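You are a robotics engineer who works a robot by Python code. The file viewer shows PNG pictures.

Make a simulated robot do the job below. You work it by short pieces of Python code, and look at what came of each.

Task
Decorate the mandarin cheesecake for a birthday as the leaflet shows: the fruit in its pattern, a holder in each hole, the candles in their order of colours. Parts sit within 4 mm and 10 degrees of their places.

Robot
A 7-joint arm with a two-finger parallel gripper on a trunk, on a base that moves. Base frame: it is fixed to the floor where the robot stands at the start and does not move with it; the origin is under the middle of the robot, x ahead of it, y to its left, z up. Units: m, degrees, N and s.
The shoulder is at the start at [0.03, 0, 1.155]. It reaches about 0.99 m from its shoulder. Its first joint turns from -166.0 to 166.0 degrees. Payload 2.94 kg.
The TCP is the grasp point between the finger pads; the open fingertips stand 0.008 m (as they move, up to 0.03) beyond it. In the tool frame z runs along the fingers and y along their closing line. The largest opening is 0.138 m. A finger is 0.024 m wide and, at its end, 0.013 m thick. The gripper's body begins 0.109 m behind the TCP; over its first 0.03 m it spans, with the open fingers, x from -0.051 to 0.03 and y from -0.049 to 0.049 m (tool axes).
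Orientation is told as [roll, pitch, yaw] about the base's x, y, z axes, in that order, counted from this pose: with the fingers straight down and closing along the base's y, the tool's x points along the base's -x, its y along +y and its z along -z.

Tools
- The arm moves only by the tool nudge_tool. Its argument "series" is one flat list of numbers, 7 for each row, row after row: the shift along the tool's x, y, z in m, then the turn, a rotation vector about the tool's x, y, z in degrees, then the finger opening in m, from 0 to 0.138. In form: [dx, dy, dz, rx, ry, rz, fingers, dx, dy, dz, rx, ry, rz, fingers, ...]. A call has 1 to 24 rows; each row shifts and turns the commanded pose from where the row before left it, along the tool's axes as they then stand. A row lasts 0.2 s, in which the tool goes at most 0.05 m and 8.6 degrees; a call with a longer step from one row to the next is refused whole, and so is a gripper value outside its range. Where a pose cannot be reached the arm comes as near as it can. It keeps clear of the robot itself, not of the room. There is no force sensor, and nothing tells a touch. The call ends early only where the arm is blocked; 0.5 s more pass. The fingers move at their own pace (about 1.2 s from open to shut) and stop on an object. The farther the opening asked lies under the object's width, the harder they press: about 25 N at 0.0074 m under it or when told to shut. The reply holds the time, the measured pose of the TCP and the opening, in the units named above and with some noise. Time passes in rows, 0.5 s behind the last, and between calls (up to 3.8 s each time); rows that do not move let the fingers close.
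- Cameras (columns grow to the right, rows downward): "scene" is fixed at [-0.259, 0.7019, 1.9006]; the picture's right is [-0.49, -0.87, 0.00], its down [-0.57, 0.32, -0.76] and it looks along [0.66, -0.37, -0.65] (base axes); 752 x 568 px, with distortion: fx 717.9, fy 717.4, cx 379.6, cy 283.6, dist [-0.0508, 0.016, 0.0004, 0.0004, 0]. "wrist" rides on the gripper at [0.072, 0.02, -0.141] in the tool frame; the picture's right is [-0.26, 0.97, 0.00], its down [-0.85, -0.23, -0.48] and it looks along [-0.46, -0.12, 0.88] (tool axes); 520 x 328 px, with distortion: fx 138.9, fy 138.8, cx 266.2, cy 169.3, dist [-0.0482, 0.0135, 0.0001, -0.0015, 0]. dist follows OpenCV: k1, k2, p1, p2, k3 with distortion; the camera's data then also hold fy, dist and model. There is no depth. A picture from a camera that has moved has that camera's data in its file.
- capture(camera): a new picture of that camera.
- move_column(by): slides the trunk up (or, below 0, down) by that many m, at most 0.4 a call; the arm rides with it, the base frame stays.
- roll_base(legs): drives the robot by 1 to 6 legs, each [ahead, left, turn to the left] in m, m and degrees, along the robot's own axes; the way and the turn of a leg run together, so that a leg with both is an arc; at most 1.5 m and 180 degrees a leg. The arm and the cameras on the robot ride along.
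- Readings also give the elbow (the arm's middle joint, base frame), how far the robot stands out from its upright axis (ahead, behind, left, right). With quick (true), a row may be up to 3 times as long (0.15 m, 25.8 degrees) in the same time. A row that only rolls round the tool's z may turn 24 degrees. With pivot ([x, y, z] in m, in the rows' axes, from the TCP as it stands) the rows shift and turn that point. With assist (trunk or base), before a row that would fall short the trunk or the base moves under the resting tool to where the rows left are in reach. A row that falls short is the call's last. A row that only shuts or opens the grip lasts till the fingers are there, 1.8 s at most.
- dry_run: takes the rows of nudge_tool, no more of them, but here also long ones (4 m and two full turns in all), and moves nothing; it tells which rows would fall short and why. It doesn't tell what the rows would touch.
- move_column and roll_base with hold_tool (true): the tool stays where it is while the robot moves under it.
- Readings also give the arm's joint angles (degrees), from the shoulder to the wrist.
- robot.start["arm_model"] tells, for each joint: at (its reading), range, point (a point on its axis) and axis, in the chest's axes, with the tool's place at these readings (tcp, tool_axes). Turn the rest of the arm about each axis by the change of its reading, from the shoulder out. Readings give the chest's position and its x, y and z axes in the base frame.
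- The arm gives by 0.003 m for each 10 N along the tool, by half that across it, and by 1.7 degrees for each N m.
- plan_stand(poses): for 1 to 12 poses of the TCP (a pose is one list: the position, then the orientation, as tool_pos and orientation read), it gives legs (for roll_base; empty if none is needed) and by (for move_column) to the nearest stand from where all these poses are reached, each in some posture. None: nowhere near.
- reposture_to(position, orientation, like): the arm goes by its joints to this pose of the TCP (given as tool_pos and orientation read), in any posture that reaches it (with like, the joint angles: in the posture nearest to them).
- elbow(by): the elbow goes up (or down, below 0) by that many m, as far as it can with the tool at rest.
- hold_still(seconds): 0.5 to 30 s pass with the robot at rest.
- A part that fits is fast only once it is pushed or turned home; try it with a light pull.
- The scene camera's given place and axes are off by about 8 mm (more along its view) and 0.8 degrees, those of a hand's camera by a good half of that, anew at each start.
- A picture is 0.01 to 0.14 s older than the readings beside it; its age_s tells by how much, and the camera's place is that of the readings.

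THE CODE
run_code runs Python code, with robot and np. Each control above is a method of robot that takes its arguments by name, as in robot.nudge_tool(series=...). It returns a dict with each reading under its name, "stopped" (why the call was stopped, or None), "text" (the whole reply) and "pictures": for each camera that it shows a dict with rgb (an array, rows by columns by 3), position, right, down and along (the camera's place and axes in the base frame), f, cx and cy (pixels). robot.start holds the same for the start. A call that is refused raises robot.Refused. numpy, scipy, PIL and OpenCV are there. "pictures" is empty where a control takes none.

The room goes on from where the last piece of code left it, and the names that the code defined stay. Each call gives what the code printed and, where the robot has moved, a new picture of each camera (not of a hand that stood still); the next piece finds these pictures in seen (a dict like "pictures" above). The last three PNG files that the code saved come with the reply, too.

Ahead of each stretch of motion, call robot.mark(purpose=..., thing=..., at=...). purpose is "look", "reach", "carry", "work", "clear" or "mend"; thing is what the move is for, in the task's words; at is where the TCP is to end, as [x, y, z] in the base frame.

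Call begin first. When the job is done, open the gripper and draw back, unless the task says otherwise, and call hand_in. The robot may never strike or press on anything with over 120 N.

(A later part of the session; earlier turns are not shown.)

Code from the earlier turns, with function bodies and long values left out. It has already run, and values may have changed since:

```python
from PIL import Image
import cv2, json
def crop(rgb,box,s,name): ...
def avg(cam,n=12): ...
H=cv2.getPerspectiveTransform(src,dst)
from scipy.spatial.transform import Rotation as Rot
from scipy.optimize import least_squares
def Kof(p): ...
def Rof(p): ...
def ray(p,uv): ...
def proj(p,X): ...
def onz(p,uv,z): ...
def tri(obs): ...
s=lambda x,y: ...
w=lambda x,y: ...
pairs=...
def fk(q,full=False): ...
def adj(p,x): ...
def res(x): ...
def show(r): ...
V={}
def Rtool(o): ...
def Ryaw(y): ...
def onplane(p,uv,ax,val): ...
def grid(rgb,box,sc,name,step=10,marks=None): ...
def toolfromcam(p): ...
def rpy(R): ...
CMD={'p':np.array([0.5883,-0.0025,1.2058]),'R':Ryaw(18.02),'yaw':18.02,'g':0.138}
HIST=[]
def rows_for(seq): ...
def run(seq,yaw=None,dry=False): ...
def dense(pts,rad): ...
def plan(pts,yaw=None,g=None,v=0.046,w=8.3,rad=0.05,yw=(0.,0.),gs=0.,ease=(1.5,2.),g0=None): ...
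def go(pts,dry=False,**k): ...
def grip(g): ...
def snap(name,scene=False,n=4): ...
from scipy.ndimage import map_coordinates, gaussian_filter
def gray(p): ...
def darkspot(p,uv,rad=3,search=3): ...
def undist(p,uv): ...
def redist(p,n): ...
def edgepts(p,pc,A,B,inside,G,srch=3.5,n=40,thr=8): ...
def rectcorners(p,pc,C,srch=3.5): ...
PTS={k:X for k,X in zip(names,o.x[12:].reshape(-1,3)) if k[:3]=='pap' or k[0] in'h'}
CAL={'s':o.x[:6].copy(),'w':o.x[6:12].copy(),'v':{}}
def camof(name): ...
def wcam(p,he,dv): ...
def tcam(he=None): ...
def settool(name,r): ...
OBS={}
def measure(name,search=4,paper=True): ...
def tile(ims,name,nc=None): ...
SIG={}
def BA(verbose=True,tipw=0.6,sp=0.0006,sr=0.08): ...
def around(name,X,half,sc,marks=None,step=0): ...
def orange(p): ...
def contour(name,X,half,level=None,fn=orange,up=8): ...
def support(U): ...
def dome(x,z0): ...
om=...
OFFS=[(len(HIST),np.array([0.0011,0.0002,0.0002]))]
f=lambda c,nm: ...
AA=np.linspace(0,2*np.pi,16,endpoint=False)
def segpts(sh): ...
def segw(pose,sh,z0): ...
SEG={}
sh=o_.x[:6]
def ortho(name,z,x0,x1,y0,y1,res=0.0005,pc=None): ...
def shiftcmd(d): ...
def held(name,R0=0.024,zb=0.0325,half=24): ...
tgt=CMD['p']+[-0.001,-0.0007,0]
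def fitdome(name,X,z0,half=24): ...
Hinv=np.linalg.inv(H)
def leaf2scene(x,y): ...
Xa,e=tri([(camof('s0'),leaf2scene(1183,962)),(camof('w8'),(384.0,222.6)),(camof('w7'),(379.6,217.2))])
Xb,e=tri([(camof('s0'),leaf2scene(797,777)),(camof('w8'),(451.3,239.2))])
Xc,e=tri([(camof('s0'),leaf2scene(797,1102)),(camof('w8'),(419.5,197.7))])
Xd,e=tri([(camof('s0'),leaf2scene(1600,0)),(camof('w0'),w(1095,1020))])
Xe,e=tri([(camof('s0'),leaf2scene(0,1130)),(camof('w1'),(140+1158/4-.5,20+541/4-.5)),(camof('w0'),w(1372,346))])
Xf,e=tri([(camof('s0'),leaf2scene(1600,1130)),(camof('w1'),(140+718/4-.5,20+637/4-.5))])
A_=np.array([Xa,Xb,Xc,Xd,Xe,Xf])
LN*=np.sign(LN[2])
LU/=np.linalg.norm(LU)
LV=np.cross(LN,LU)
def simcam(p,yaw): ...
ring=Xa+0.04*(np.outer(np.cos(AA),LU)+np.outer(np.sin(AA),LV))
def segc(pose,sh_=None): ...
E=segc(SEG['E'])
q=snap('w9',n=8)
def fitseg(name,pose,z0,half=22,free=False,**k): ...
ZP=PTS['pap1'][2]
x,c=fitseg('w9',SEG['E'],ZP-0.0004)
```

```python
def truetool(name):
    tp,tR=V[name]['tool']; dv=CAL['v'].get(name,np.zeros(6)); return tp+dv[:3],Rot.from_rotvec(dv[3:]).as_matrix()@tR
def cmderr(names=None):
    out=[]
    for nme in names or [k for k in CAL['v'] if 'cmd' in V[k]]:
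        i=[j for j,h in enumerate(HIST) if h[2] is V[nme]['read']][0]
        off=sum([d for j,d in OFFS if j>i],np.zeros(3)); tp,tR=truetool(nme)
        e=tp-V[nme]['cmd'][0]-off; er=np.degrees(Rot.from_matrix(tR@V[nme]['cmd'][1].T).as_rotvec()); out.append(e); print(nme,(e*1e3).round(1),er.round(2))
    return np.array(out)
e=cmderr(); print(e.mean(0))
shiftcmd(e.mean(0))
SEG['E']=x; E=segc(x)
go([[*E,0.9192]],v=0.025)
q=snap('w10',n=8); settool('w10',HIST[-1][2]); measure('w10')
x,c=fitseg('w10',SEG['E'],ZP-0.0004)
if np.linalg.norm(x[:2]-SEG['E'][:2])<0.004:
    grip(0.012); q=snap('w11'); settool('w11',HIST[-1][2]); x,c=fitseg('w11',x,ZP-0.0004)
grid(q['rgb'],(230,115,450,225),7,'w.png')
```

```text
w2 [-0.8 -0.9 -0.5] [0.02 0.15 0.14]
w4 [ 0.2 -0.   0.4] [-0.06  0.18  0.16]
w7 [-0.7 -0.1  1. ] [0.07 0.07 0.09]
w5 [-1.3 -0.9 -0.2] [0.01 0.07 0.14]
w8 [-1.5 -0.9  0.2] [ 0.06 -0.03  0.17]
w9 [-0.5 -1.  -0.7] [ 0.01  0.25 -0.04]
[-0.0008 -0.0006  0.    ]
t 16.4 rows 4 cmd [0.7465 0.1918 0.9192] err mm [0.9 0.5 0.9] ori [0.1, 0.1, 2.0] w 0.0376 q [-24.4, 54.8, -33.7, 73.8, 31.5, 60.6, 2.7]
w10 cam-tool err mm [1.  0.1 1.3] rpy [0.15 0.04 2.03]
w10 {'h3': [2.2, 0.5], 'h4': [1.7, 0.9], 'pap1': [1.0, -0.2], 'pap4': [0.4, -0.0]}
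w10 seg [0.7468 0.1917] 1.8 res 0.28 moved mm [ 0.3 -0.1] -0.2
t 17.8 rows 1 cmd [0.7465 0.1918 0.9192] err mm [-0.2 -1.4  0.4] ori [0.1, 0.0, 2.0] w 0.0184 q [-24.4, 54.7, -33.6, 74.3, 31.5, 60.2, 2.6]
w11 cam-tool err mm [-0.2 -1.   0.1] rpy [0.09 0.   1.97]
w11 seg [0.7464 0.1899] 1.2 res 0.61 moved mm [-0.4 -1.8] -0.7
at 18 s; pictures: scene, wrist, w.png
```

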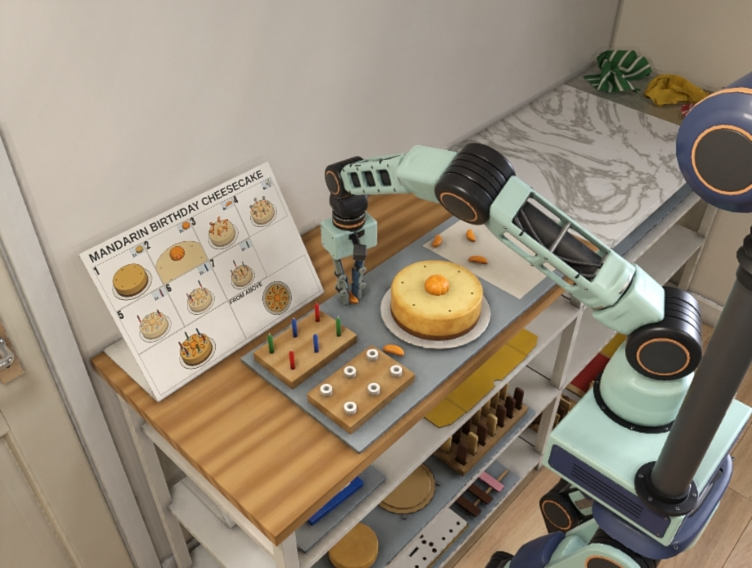

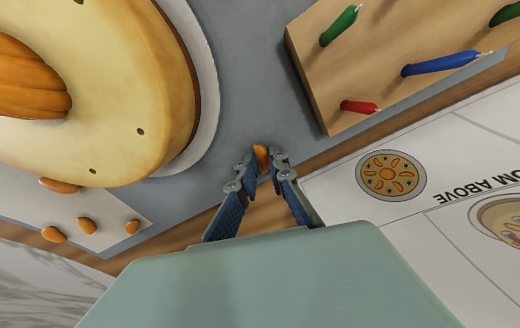

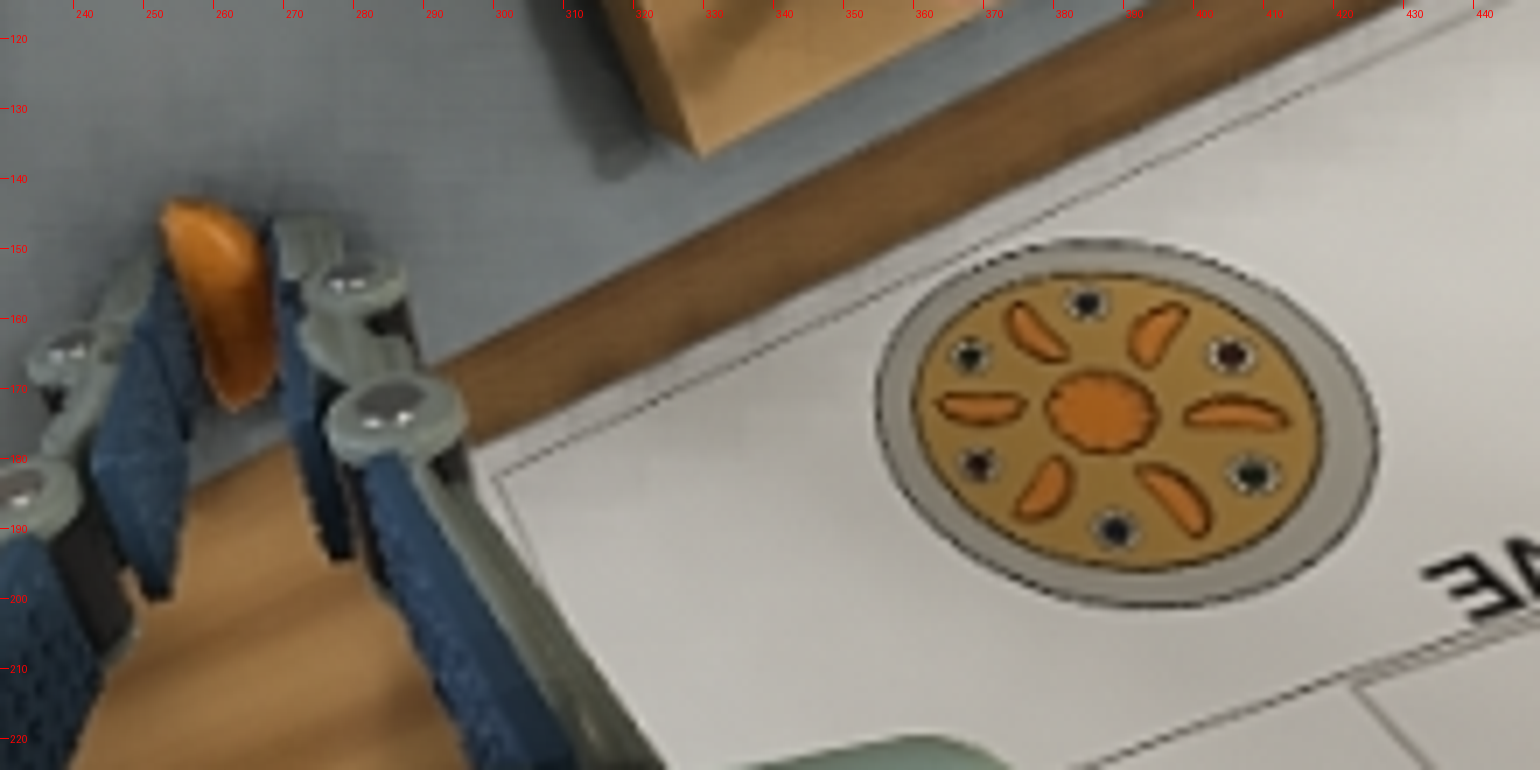

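```python
def leafrect(name,dots,res=0.0002,half=0.125):
    p=V[name]; G=gaussian_filter(p['f32'].mean(2),0.5); out=[]
    for u,v in dots:
        for it in range(4):
            g=np.mgrid[-2.2:2.21:0.2,-2.2:2.21:0.2]; val=map_coordinates(G,[v+g[0],u+g[1]],order=3); wt=np.clip(val.min()+35-val,0,None)*(g[0]**2+g[1]**2<4.9)
            u+=(wt*g[1]).sum()/wt.sum(); v+=(wt*g[0]).sum()/wt.sum()
        out.append((u,v))
    an=np.radians(np.arange(6)*60); Hx=np.c_[np.cos(an),np.sin(an)]*0.071
    Hm,_=cv2.findHomography(Hx,undist(p,out)); 
    f=lambda XY:redist(p,cv2.perspectiveTransform(np.array(XY,float).reshape(-1,1,2),Hm).reshape(-1,2))
    print('dot res',(f(Hx)-out).round(2).ravel())
    xs=np.arange(-half,half,res)+res/2; Xg,Yg=np.meshgrid(xs,-xs); U=f(np.c_[Xg.ravel(),Yg.ravel()]).reshape(Xg.shape+(2,)).astype(np.float32)
    return cv2.remap(p['f32'],U[...,0],U[...,1],cv2.INTER_CUBIC)
t7=lambda x,y:(230+x/7-.5,115+y/7-.5)
# leaflet's right = picture's left; go counter-clockwise on the leaflet
dots=[t7(979,465),t7(1116,530),t7(1253,475),t7(1231,355),t7(1087,303),t7(969,355)]
Ra=leafrect('w11',dots); Rb=leafrect('w10',[(u+.3,v) for u,v in dots])
t9=lambda x,y:(210+x/7-.5,100+y/7-.5)
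Rc=leafrect('w9',[t9(998,466),t9(1105,512),t9(1215,464),t9(1201,370),t9(1092,331),t9(996,377)])
Rm=(Ra+Rb+Rc)/3; n_=Rm.shape[0]
rots=[cv2.warpAffine(Rm,cv2.getRotationMatrix2D((n_/2-.5,n_/2-.5),60*k+30,1),(n_,n_)) for k in range(6)]
Ravg=np.mean(rots,0)
I1=Image.fromarray(np.clip(Rm*1.3,0,255).astype(np.uint8)); 
Ov=np.clip(Ravg*1.3,0,255).astype(np.uint8).copy()
for mm in range(-120,121,10):
    k=int(n_/2+mm/0.2); cv2.line(Ov,(k,n_//2-4),(k,n_//2+4),(0,0,255),1); cv2.line(Ov,(n_//2-4,k),(n_//2+4,k),(0,0,255),1)
I1.save('a.png'); Image.fromarray(Ov).save('b.png')
for k in range(6):
    X=int(n_/2+355*np.cos(k*np.pi/3)); Y=int(n_/2-355*np.sin(k*np.pi/3)); print(k*60,Rm[Y-10:Y+10,X-10:X+10].mean((0,1)).round(1))
```

```text
dot res [ 0.01  0.06 -0.05 -0.02  0.06 -0.05 -0.03  0.1  -0.02 -0.07  0.03 -0.01]
dot res [ 0.    0.03 -0.03  0.    0.02 -0.05  0.    0.07 -0.03 -0.04  0.03 -0.01]
dot res [-0.07 -0.07  0.09  0.02 -0.07  0.04  0.03 -0.05 -0.01  0.    0.03  0.06]
0 [28.7 15.5  8. ]
60 [13.9 12.4 12.2]
120 [15.2 16.   7. ]
180 [31.9 15.5  8.9]
240 [16.8 13.2  8.7]
300 [18.5 16.2  4.8]
at 18 s; pictures: a.png, b.png
```

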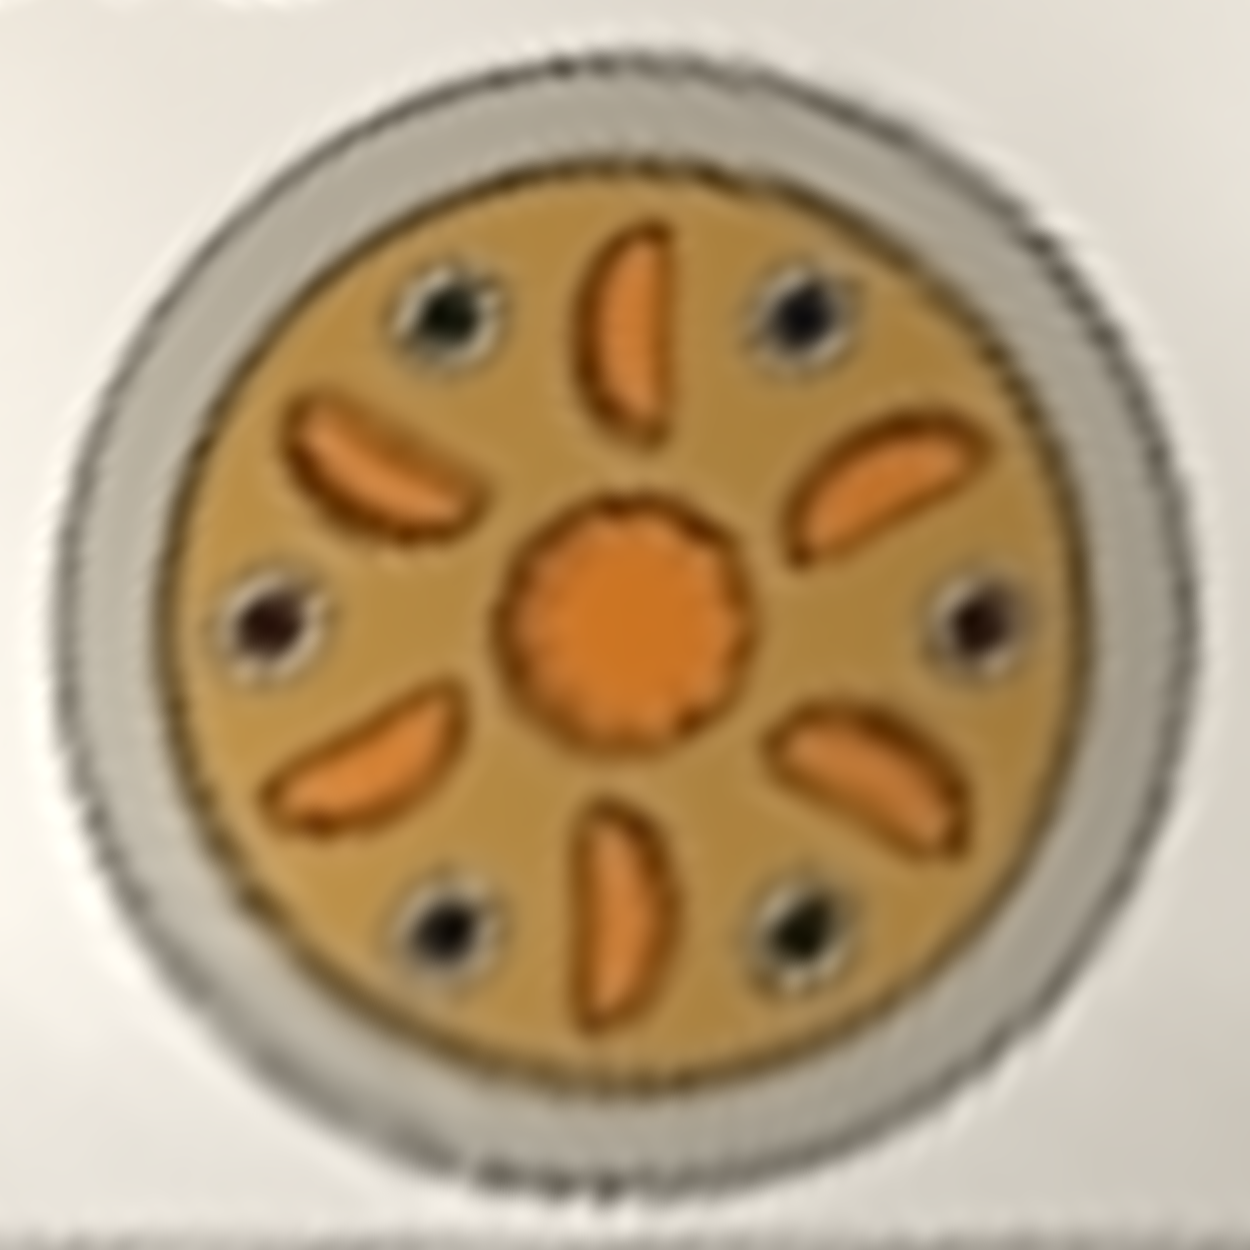

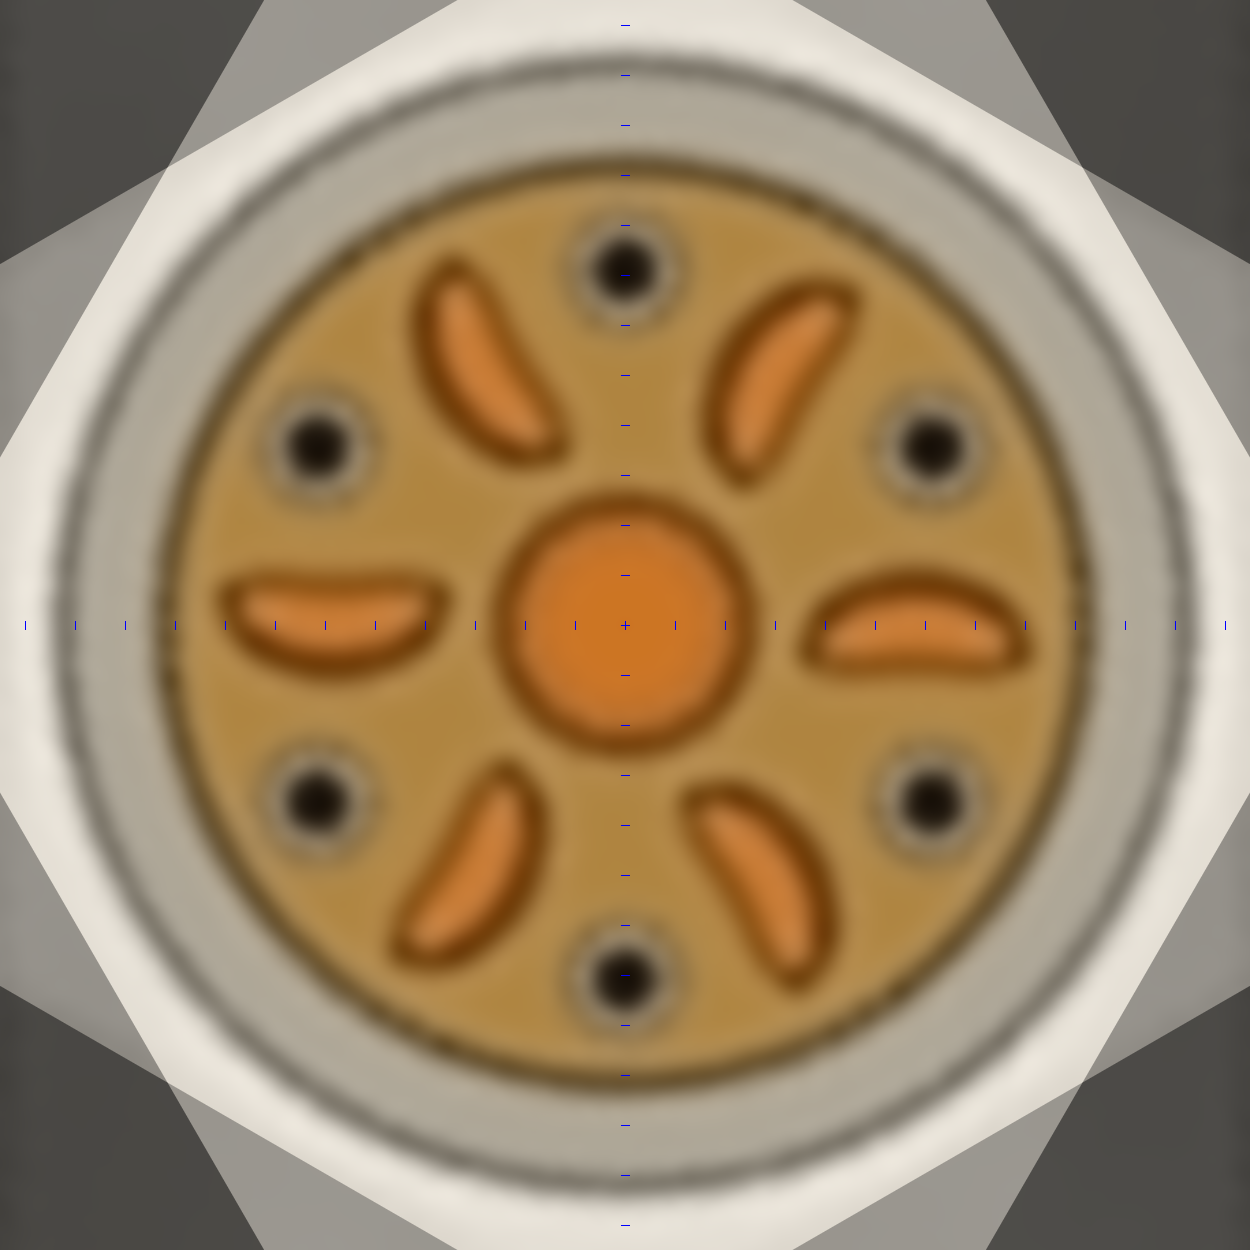

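```python
BA(False)
ZP=PTS['pap1'][2]; C=CAL['cake'].copy(); PH=17.52
print('cake radius',np.linalg.norm(onz(camof('w7'),[(200.0,137),(325.2,133),(262,198)],C[2]-0.003)[:,:2]-C[:2],axis=1))
OBST={'cake':(C[0],C[1],0.094,C[2]),'mand':(C[0],C[1],0.026,C[2]+0.029)}
def clearance(seq,below=0.033,hx=0.023,skip=(),ends=0.0):
    P_=np.array([CMD['p']]+[s_[0] for s_ in seq]); Rs=[CMD['R']]+[s_[1] for s_ in seq]; gs=[max(CMD['g'],0.018)]+[max(s_[2],0.018) for s_ in seq]; worst={}
    for i in range(len(seq)):
        hy=max(gs[max(i-1,0):i+2])/2+0.013
        for t in np.linspace(0,1,8):
            p=P_[i]*(1-t)+P_[i+1]*t; R=Rs[i+(t>.5)]
            if np.linalg.norm(p[:2]-P_[0][:2])<ends or np.linalg.norm(p[:2]-P_[-1][:2])<ends: continue
            for k,(x,y,r_,top) in OBST.items():
                if k in skip: continue
                d=R.T@np.array([x-p[0],y-p[1],0]); dh=np.hypot(max(abs(d[0])-hx,0),max(abs(d[1])-hy,0))-r_; dz=p[2]-below-top
                worst[k]=min(worst.get(k,9),np.hypot(dh,dz) if dh>0 and dz>0 else max(dh,dz))
    return {k:round(v*1e3) for k,v in worst.items() if v<0.02}
def move(pts,below=0.033,hx=0.023,skip=(),need=6,ends=0.004,dry=False,**k):
    seq,yaw=plan(pts,**k); cl=clearance(seq,below,hx,skip,ends); print('clearance',cl)
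    if dry: print(run(seq,yaw,True)); return
    assert all(v>=need for v in cl.values()),'too close'
    t=run(seq,yaw,True); assert t.startswith('every row'),t
    return run(seq,yaw)
def orng(f): return (f[...,0]-f[...,1])/(f[...,0]+25)
def inhand(name,zb,flip=0):
    tp,tR=truetool(name); ya=np.radians(rpy(tR)[2])
    c=contour(name,tp+[0,0,-zb+0.008],24,fn=orng,level=0.215); pc=camof(name)
    a=least_squares(lambda x:support(proj(pc,segw(x,sh,tp[2]-zb)))-support(c),[tp[0],tp[1],ya+flip*np.pi],x_scale=[.01,.01,1],loss='soft_l1',f_scale=.3)
    d=Rot.from_euler('z',-ya).apply(np.r_[a.x[:2]-tp[:2],0])[:2]; da=np.degrees(a.x[2]-ya)-180*flip
    print(name,'in hand mm',(d*1e3).round(1),'deg',da.round(1),'res',np.abs(a.fun).mean().round(2)); return d,da,a.x,c
d10=inhand('w10',0.0328); d11=inhand('w11',0.0322)
def slot(a): return C[:2]+0.0582*np.array([np.cos(np.radians(a)),np.sin(np.radians(a))])
tile([grid(V[k]['f32'],(235,130,290,185),12,None,0,c_[3][::8]) for k,c_ in [('w10',d10),('w11',d11)]],'t.png')
T=slot(PH)
move([[*CMD['p'][:2],1.025],[*T,1.025],[*T,0.9865]],yaw=PH,yw=(0.03,0.03),rad=0.035,dry=True)
```

```text
cost 18.7 scene [-1.   5.9  3.2] [ 0.08  0.54 -0.26] wrist [ 3.4  2.9 -2.3] [-0.03  0.31  0.01] sd [0.4 0.5 1. ] [0.07 0.06 0.07]
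cam in tool [ 0.0697  0.0226 -0.1444] tips [(0.1379, np.float64(0.0081)), (0.08, np.float64(0.0259))]
cake [0.6289 0.0562 0.9542] r 0.071 ang [-132.5  -72.5  -12.5   47.5  107.5  167.6]
cake radius [0.0922 0.093  0.0925]
w10 in hand mm [-0.2 -0. ] deg 0.5 res 0.4
w11 in hand mm [ 1.  -0.4] deg -1.4 res 0.34
clearance {'mand': 14}
every row is in reach
at 18 s; pictures: scene, wrist, t.png
```

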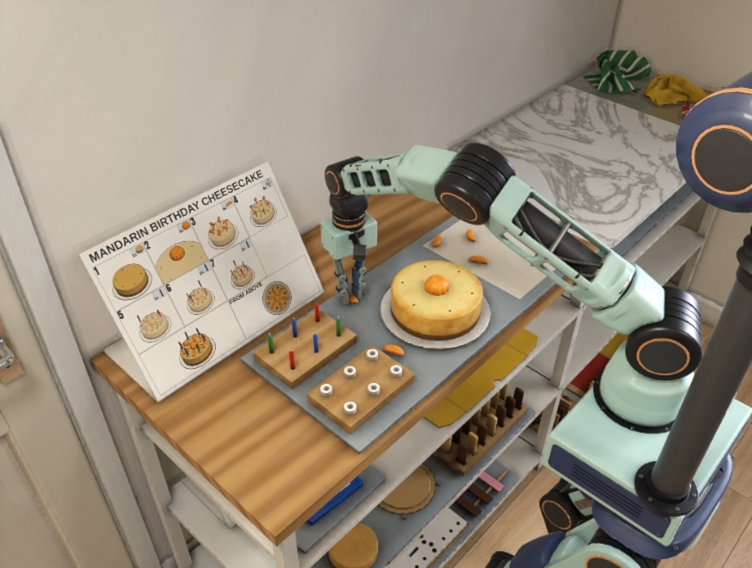

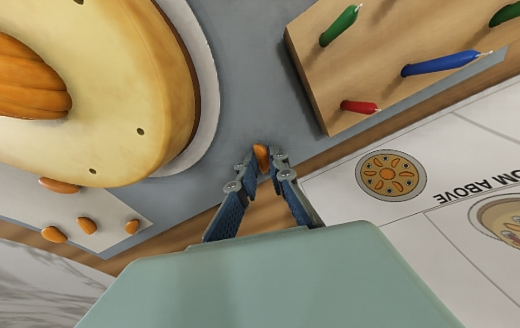

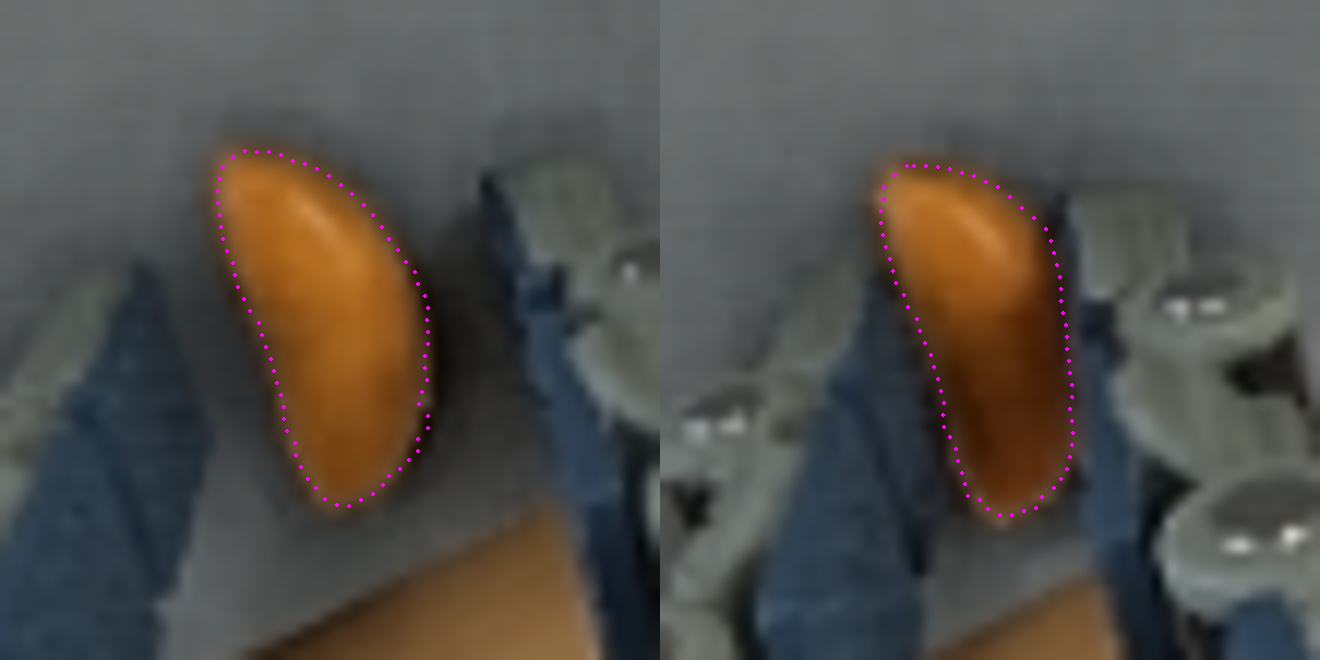

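```python
NV=[11]
def look(scene=False,ba=True,n=4):
    NV[0]+=1; nme='w%d'%NV[0]; snap(nme,scene,n); settool(nme,HIST[-1][2])
    if ba:
        import io,contextlib
        with contextlib.redirect_stdout(io.StringIO()) as b:
            measure(nme); 
            if len(OBS[nme])>=3: pose1(nme)
            else: del OBS[nme]
        print(b.getvalue().strip()[:400])
    return nme
def pose1(nme,sp=0.0006,sr=0.08):
    ob=OBS[nme]; ks=list(ob); X=np.array([PTS[k] for k in ks]); U=np.array([ob[k] for k in ks])
    o=least_squares(lambda x:np.r_[((proj(wcam(V[nme],CAL['w'],x),X)-U)/0.2).ravel(),x[:3]/sp,x[3:]/np.radians(sr)],np.zeros(6),x_scale=.01,loss='soft_l1',f_scale=2)
    e=proj(wcam(V[nme],CAL['w'],o.x),X)-U
    for k,ee in zip(ks,e):
        if np.abs(ee).max()>0.9: del ob[k]
    CAL['v'][nme]=o.x; print('true-cmd mm',((truetool(nme)[0]-V[nme]['cmd'][0])*1e3).round(1),'px',np.abs(e).max(1).round(1))
def slot(a): return C[:2]+0.0584*np.array([np.cos(np.radians(a)),np.sin(np.radians(a))])
def rot2(v,a): return Rot.from_euler('z',a,degrees=True).apply([v[0],v[1],0])[:2]
def slot_err(x,a):
    d=rot2(x[:2]-slot(a),-a)*1e3; da=(np.degrees(x[2])-a+180)%360-180; print('slot error: radial %.1f tangential %.1f mm, %.1f deg'%(d[0],d[1],da)); return d,da
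T=slot(PH)-rot2([0.0006,0],PH)
robot.mark(purpose='carry',thing='mandarin segment',at=[*T,0.9865])
move([[*CMD['p'][:2],1.025],[*T,1.025],[*T,0.9865]],yaw=PH+0.7,yw=(0.03,0.03),rad=0.035,ease=(1.5,3))
n=look(); d=inhand(n,0.0322); slot_err(d[2],PH)
grid(V[n]['f32'],(200,95,340,205),7,'w.png',0,d[3][::8])
```

```text
clearance {'mand': 12}
t 19.8 rows 8 cmd [0.684  0.0736 0.9865] err mm [-0.6  0.8  1.3] ori [-0.1, 0.0, 18.0] w 0.0184 q [-22.0, 35.2, -35.6, 97.5, 24.0, 55.2, -22.6]
w12 cam-tool err mm [-2.1 -0.2  0.8] rpy [-0.02  0.16 17.97]
w12 {'h1': [0.6, -0.2], 'h2': [0.5, -0.4], 'h5': [0.3, -0.3], 'pap1': [0.1, -0.3], 'pap2': [0.9, -0.1], 'pap3': [0.5, -0.2], 'pap4': [0.1, -0.3]}
true-cmd mm [-1.  -0.   1.6] px [0.1 0.1 0.  0.1 0.1 0.1 0.1]
w12 in hand mm [ 0.3 -0.8] deg -1.7 res 0.61
slot error: radial -1.3 tangential -0.5 mm, -1.2 deg
at 20 s; pictures: scene, wrist, w.png
```

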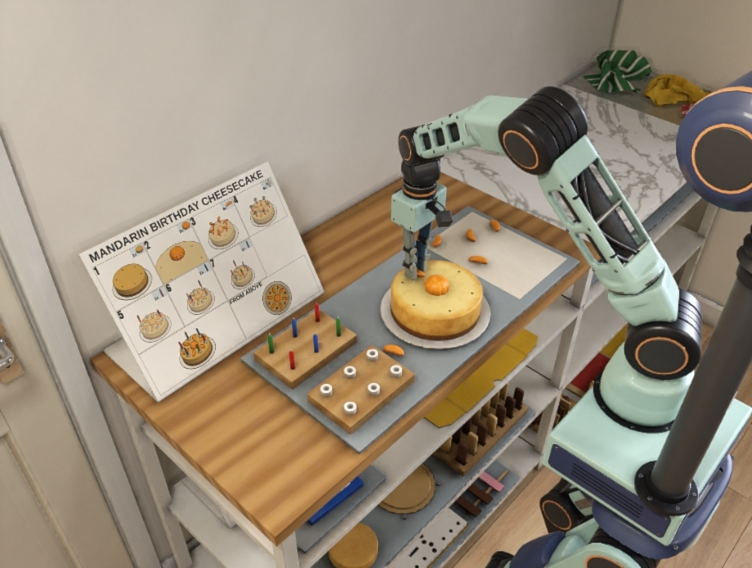

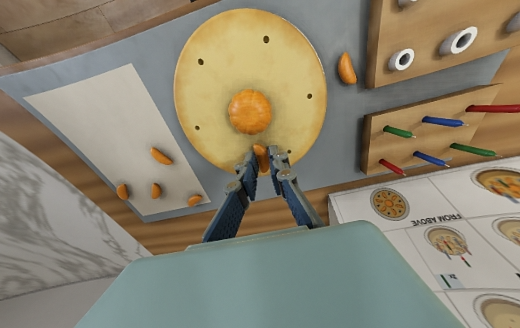

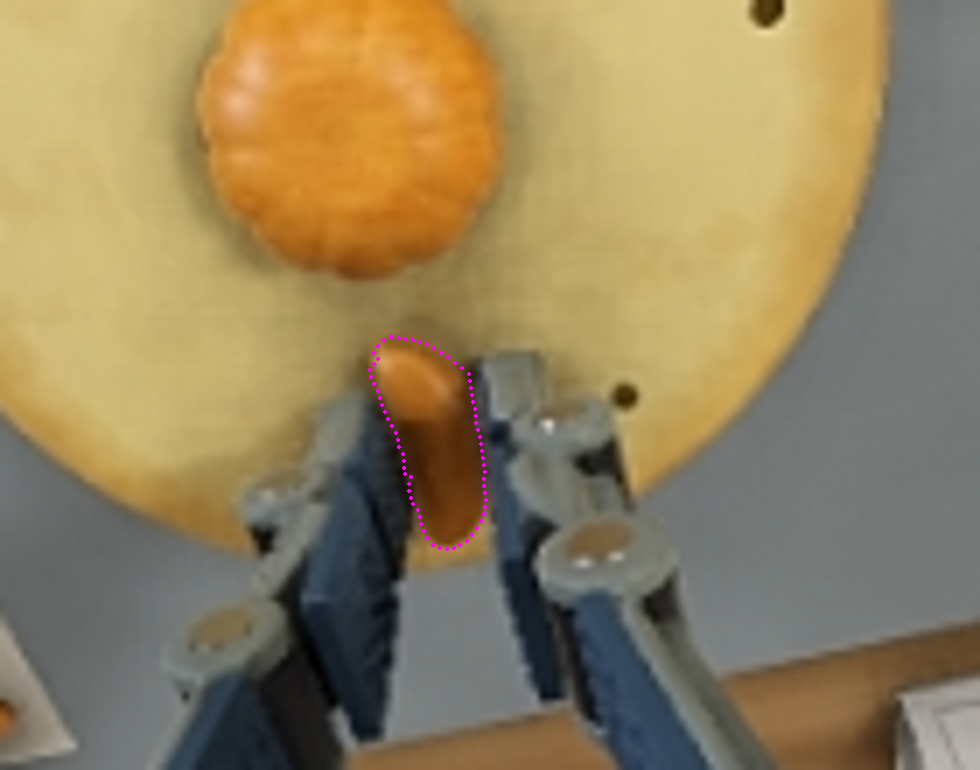

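```python
def release(corr,g,thing):
    p=CMD['p']+corr; seq=[]
    if np.linalg.norm(corr)>0: seq=[(p,CMD['R'],CMD['g'])]*2
    robot.mark(purpose='clear',thing=thing,at=list(p))
    return run(seq+[(p,CMD['R'],g)])
release(np.r_[rot2([0.001,0.0003],PH),-0.0008],0.031,'mandarin segment')
n=look(); x,c=fitseg(n,np.r_[slot(PH),np.radians(PH)],C[2],fn=orng,level=0.25); slot_err(x,PH)
OBST['sE']=(*slot(PH),0.022,C[2]+0.015)
# holder block
cw=[('w7',(362.3,50.5)),('w8',(369.5,50))]
tile([grid(V['w12']['f32'],(325,20,425,120),8,None),grid(V['w7']['f32'],(325,35,425,135),8,None),grid(V['s0']['f32'],(345,330,445,430),8,None),grid(V['w1']['f32'],(310,70,410,170),8,None)],'t.png',2)
```

```text
t 20.7 rows 3 cmd [0.6849 0.0742 0.9857] err mm [ 0.2 -0.5  0.4] ori [-0.2, 0.1, 18.4] w 0.0311 q [-21.7, 35.4, -35.4, 97.3, 24.0, 55.2, -23.1]
w13 cam-tool err mm [-1.1 -0.8  0.9] rpy [-0.09  0.17 18.43]
w13 {'h1': [0.6, 0.4], 'h2': [0.6, 0.0], 'h5': [0.1, 0.2], 'pap1': [-0.0, -0.1], 'pap2': [0.1, -0.0], 'pap3': [0.3, 0.0], 'pap4': [-0.0, -0.2]}
true-cmd mm [-0.6 -1.   1.1] px [0.1 0.2 0.  0.1 0.1 0.1 0.1]
w13 seg [0.6848 0.0738] 15.9 res 0.31 moved mm [ 0.2 -0. ] -1.6
slot error: radial 0.2 tangential -0.1 mm, -1.6 deg
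at 21 s; pictures: scene, wrist, t.png
```

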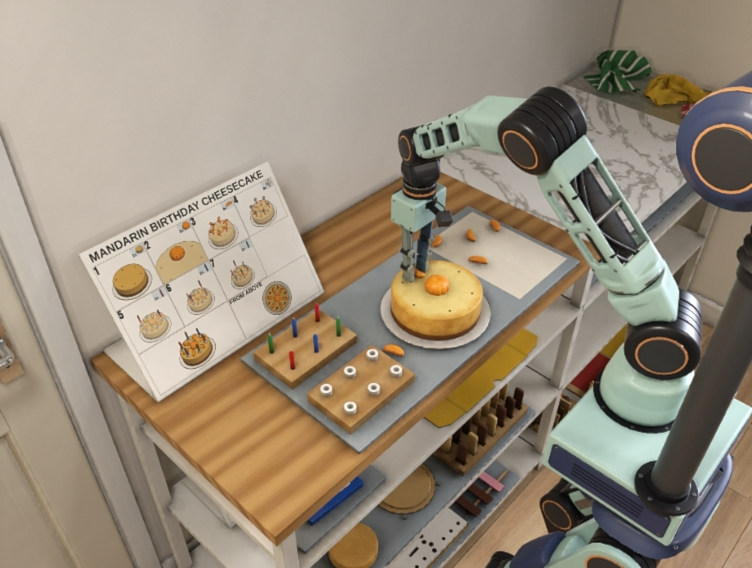

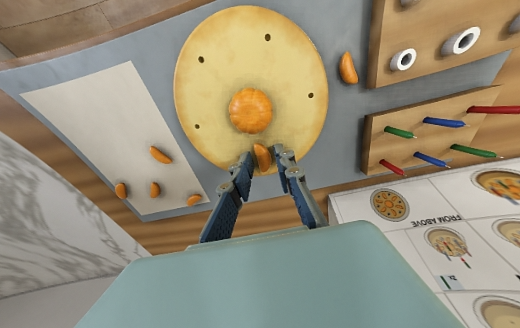

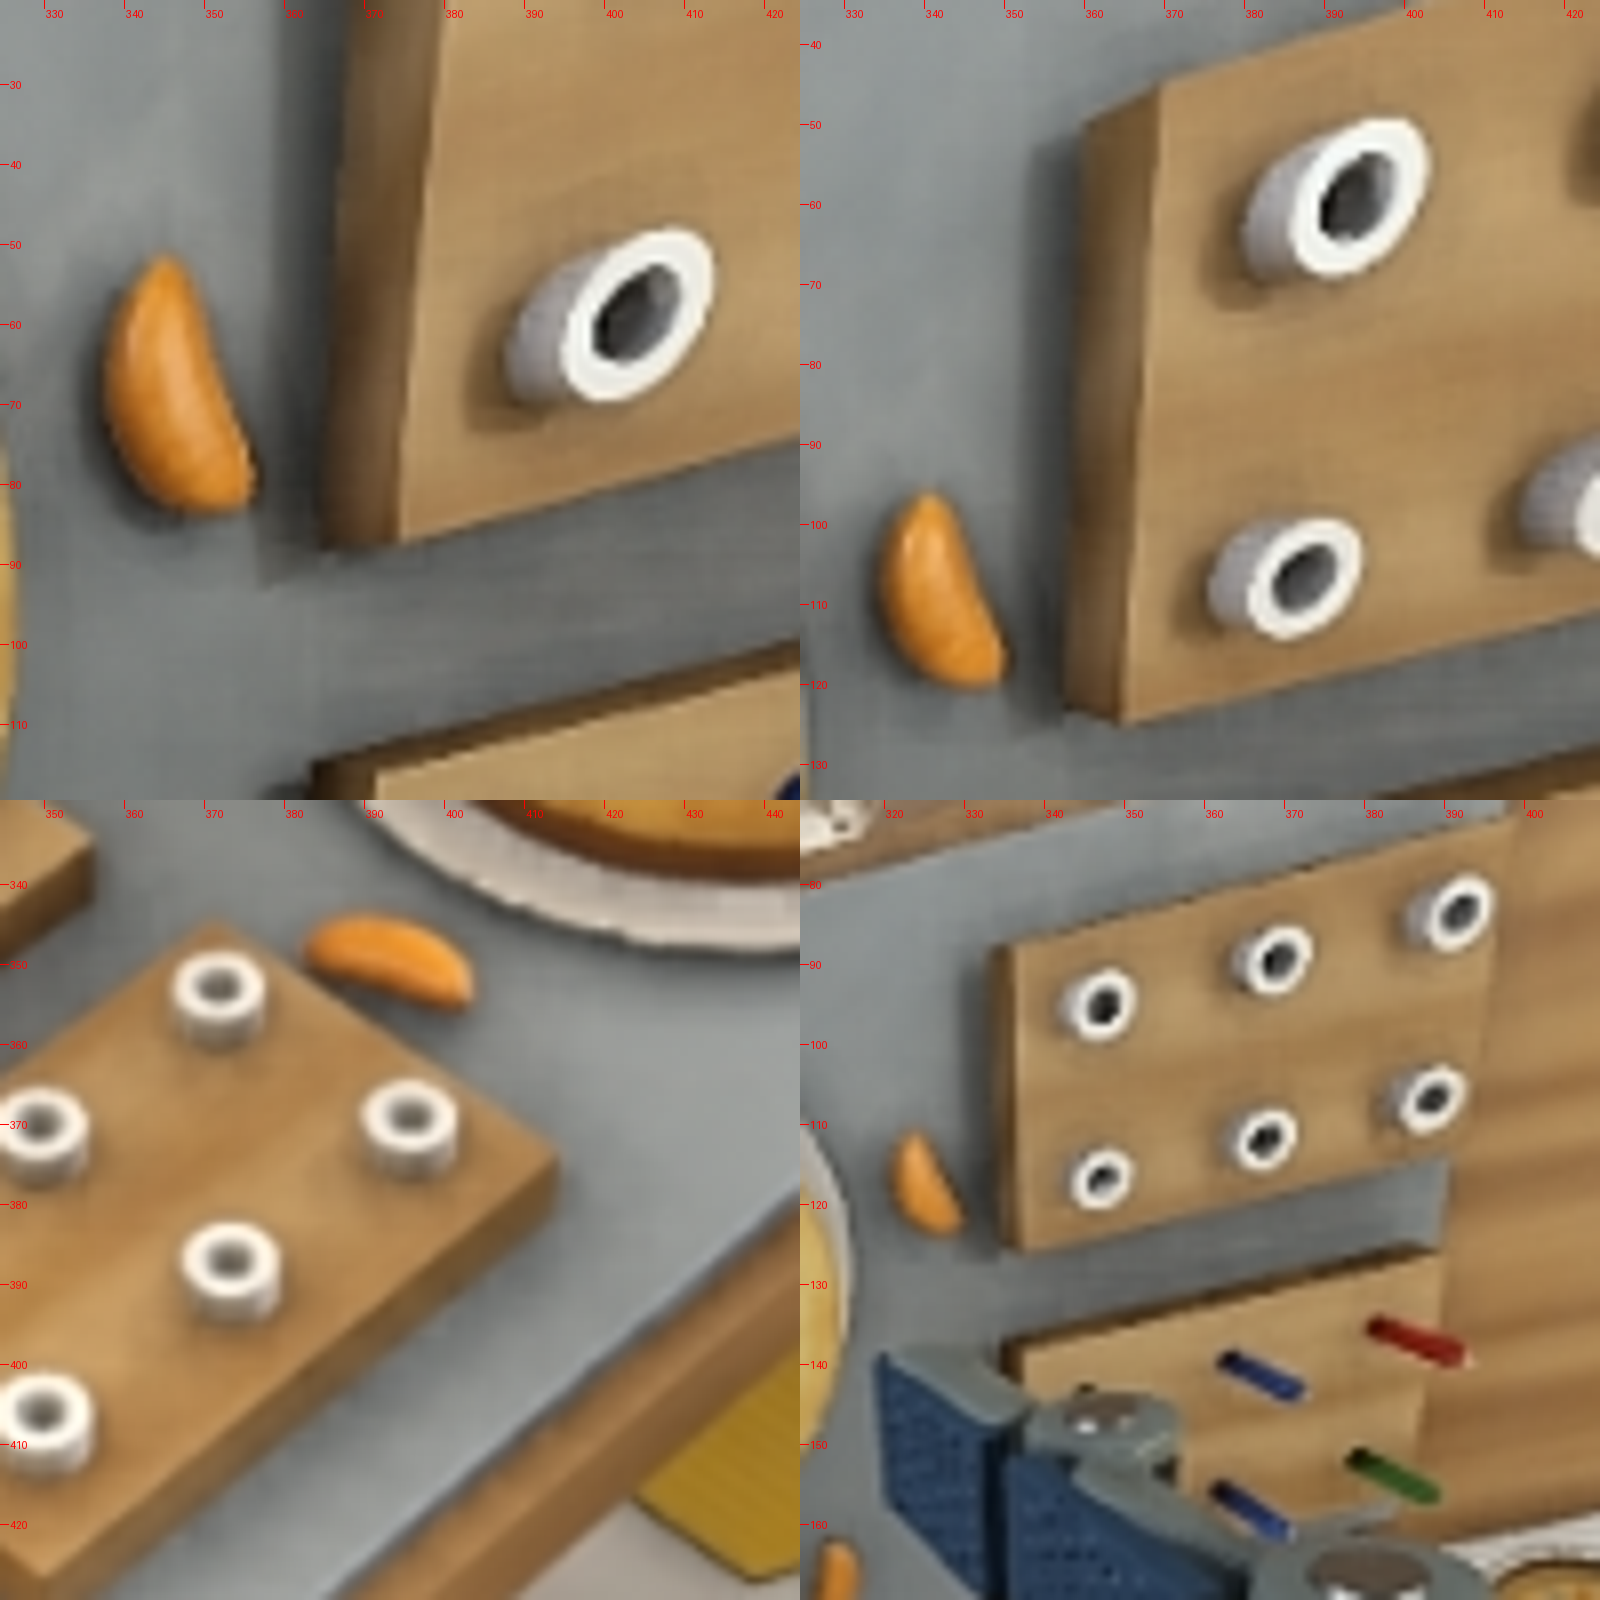

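```python
c1,e=tri([(camof('w12'),(374.3,87.3)),(camof('w7'),(364.8,125.0)),(camof('s0'),(372,344.6)),(camof('w1'),(337,126))]); print(c1,e)
c2,e=tri([(camof('w7'),(369.5,45.0)),(camof('s0'),(414.5,373.8)),(camof('w1'),(336.7,87.5))]); print(c2,e)
c3,e=tri([(camof('w12'),(364.5,87.8)),(camof('w7'),(357.3,123.2))]); print(c3,e)
def ringfit(name,X,r0=0.005,dr=0.0022,sign=1,pc=None):
    p=V[name]; pc=pc or camof(name); G=p['f32'][...,2]; an=np.linspace(0,2*np.pi,36,endpoint=False); X=np.array(X,float)
    for it in range(3):
        rr=np.linspace(r0-dr,r0+dr,45); P_=X+np.stack([np.outer(np.cos(an),rr),np.outer(np.sin(an),rr),np.zeros((36,45))],-1)
        if ((X-pc['position'])@Rof(pc))[2]<0.03: return None
        U=proj(pc,P_.reshape(-1,3))
        if U.min()<2 or U[:,0].max()>G.shape[1]-3 or U[:,1].max()>G.shape[0]-3: return None
        val=map_coordinates(G,[U[:,1],U[:,0]],order=3).reshape(36,45); d=sign*np.gradient(val,axis=1); k=d.argmax(1)
        ok=(k>0)&(k<44)&(val.max(1)>150)&(val.max(1)-val.min(1)>30)
        if ok.sum()<22: return None
        Q=P_[np.arange(36),k][ok,:2]
        o=least_squares(lambda x:np.linalg.norm(Q-x[:2],axis=1)-x[2],np.r_[X[:2],r0],loss='soft_l1',f_scale=0.0002,x_scale=.01); X[:2]=o.x[:2]
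    return X,o.x[2],np.median(np.abs(o.fun)),ok.sum()
HP={}
for k in ['H%d'%i for i in range(1,7)]:
    HP[k]=tri([(camof('s0'),s(*pairs[k][0])),(camof('w0'),w(*pairs[k][1]))])[0]
zh=np.mean([X[2] for X in HP.values()]); print(zh)
RF={}
for k in HP:
    ob=[]
    for v in ['s0','w0','w1','w7','w8','w12','w13']:
        a=ringfit(v,np.r_[HP[k][:2],zh])
        if a and a[2]<0.0004: uv=proj(camof(v),a[0])[0]; ob.append((camof(v),uv)); RF[k,v]=(uv,a[1])
    HP[k],e=tri(ob); print(k,HP[k],[(v,round(RF[k,v][1]*1e3,1)) for v in V if (k,v) in RF],np.abs(e).max(1))
for v in ['w7','w12']:
    x,c=fitseg(v,SEG['F'],ZP-0.0004)
```

```text
[0.5893 0.2271 0.9106] [array([-0.2, -0.5]), array([-0.2, -0.3]), array([-0.2, -0.1]), array([0.1, 0.2])]
[0.485  0.1952 0.9101] [array([ 0.8, -0.6]), array([-0.1,  0.1]), array([-0.4,  0.2])]
[0.59   0.2246 0.8935] [array([ 0.1, -0. ]), array([-0.1, -0. ])]
0.9225630582498564
H1 [0.5017 0.2258 0.9234] [('w0', np.float64(5.2)), ('s0', np.float64(4.9)), ('w1', np.float64(5.6)), ('w7', np.float64(5.9)), ('w8', np.float64(5.9))] [0.2 0.1 0.2 0.1 0.2]
H2 [0.4836 0.2831 0.9235] [('w0', np.float64(5.5)), ('s0', np.float64(5.2)), ('w1', np.float64(5.7)), ('w7', np.float64(5.9)), ('w8', np.float64(6.0))] [0.1 0.2 0.1 0.1 0.4]
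H3 [0.4655 0.3403 0.9239] [('w0', np.float64(5.7)), ('s0', np.float64(5.4)), ('w1', np.float64(5.7))] [0.  0.1 0.1]
H4 [0.5589 0.2439 0.9234] [('w0', np.float64(5.2)), ('s0', np.float64(5.2)), ('w1', np.float64(5.6)), ('w7', np.float64(6.0)), ('w8', np.float64(5.9)), ('w12', np.float64(6.0)), ('w13', np.float64(6.0))] [0.1 0.2 0.2 0.1 0.1 0.1 0.3]
H5 [0.5409 0.3008 0.9236] [('w0', np.float64(5.1)), ('s0', np.float64(5.4)), ('w1', np.float64(5.7)), ('w7', np.float64(5.8)), ('w8', np.float64(6.0)), ('w12', np.float64(6.0)), ('w13', np.float64(6.0))] [0.1 0.1 0.1 0.5 0.1 0.2 0.3]
H6 [0.5227 0.3581 0.9239] [('w0', np.float64(5.7)), ('s0', np.float64(5.3)), ('w1', np.float64(5.1)), ('w7', np.float64(5.9)), ('w8', np.float64(6.0))] [0.1 0.2 0.1 0.3 0.7]
w7 seg [0.5699 0.1883] 216.6 res 0.33 moved mm [-1.1 -0.6] -1.1
w12 seg [0.57   0.1877] 216.0 res 0.5 moved mm [-1.  -1.3] -1.7
at 21 s; pictures: none, as the robot has not moved
```

```python
tc=tcam()
print(onplane(tc,[(291,140.7),(300.8,138.8),(302.5,142.5),(304.8,145.3),(310,148),(317.6,149),(302.3,150),(325.5,165.5),(336,166)],0,0.012)-[0,0.04,0])
m=[[0.012,0.0155+y,z] for y in (0,0.013,0.02) for z in (0.03,0.02,0.01,0.0,-0.01)]
grid(V['w13']['f32'],(255,130,315,190),16,'w.png',5,proj(tc,m))
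```

```text
[[ 0.012   0.0002  0.0247]
 [ 0.012   0.0121  0.0226]
 [ 0.012   0.0109  0.0087]
 [ 0.012   0.011  -0.0013]
 [ 0.012   0.0137 -0.0117]
 [ 0.012   0.0192 -0.0185]
 [ 0.012   0.0058 -0.012 ]
 [ 0.012   0.0144 -0.0512]
 [ 0.012   0.0206 -0.0552]]
at 21 s; pictures: w.png
```

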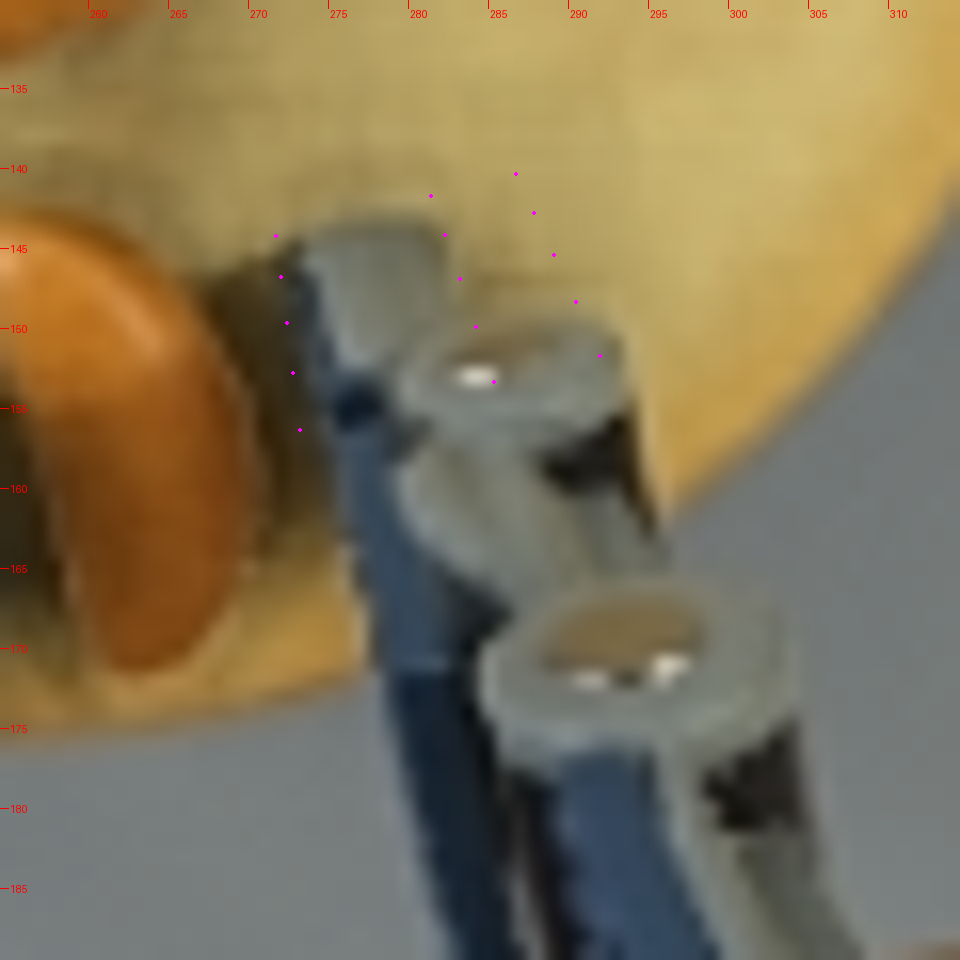

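```python
for k in HP:
    PTS[k]=HP[k].copy(); OBST[k]=(*HP[k][:2],0.0105,0.924)
    for v in V:
        if (k,v) in RF and v in OBS: OBS[v][k]=RF[k,v][0]
SIG['H']=0.35
_measure=measure
def measure(name,search=4,paper=True):
    _measure(name,search,paper)
    for k in HP:
        if k in GONE: continue
        a=ringfit(name,PTS[k],r0=0.0057)
        if a and a[2]<0.0003 and a[3]>30: OBS[name][k]=proj(camof(name),a[0])[0]
GONE=set()
SEG['F']=np.array([0.570,0.1882,np.radians(216.5)]); F=SEG['F'][:2]
robot.mark(purpose='reach',thing='mandarin segment',at=[*F,0.9195])
move([[*CMD['p'][:2],1.03],[*F,1.025],[*F,0.952]],yaw=36,g=0.025,gs=0.04,yw=(0.03,0.05),rad=0.035,skip=['sE'],hx=0.012,below=0.03,ease=(1.5,2.5))
n=look(); BA(False); x,c=fitseg(n,SEG['F'],ZP-0.0004)
O=ortho(n,ZP+0.004,0.51,0.63,0.13,0.25,0.00015); Image.fromarray(O).save('o.png')
grid(V[n]['f32'],(200,95,340,205),7,'w.png',10,c[::8])
```

```text
clearance {'mand': 15}
t 22.8 rows 8 cmd [0.57   0.1882 0.952 ] err mm [-0.9 -1.7  0.1] ori [-0.1, -0.1, 36.3] w 0.0251 q [-39.2, 29.3, -31.1, 112.7, 21.3, 43.6, -22.4]
w14 cam-tool err mm [-2.6 -2.1 -0.1] rpy [-0.07 -0.02 36.21]
w14 {'h1': [-0.5, 0.3], 'h2': [-0.3, 0.3], 'h3': [-0.4, 0.3], 'h4': [-0.1, 0.2], 'h5': [-0.4, 0.1], 'h6': [-0.5, 0.2]}
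true-cmd mm [-1.7 -1.7 -0.4] px [0.  0.1 0.2 0.1 0.1 0.  0.2 0.  0.1 0.1 0.2 0.1]
cost 24.9 scene [-1.8  5.8  2.4] [ 0.07  0.57 -0.28] wrist [ 3.4  3.  -2.3] [-0.01  0.31  0.  ] sd [0.3 0.5 1. ] [0.06 0.06 0.07]
cam in tool [ 0.0697  0.0226 -0.1444] tips [(0.1379, np.float64(0.0081)), (0.08, np.float64(0.0259))]
cake [0.6289 0.0563 0.9541] r 0.071 ang [-132.5  -72.5  -12.5   47.5  107.5  167.6]
w14 seg [0.5698 0.188 ] 217.0 res 0.56 moved mm [-0.2 -0.2] 0.5
at 23 s; pictures: scene, wrist, o.png, w.png
```

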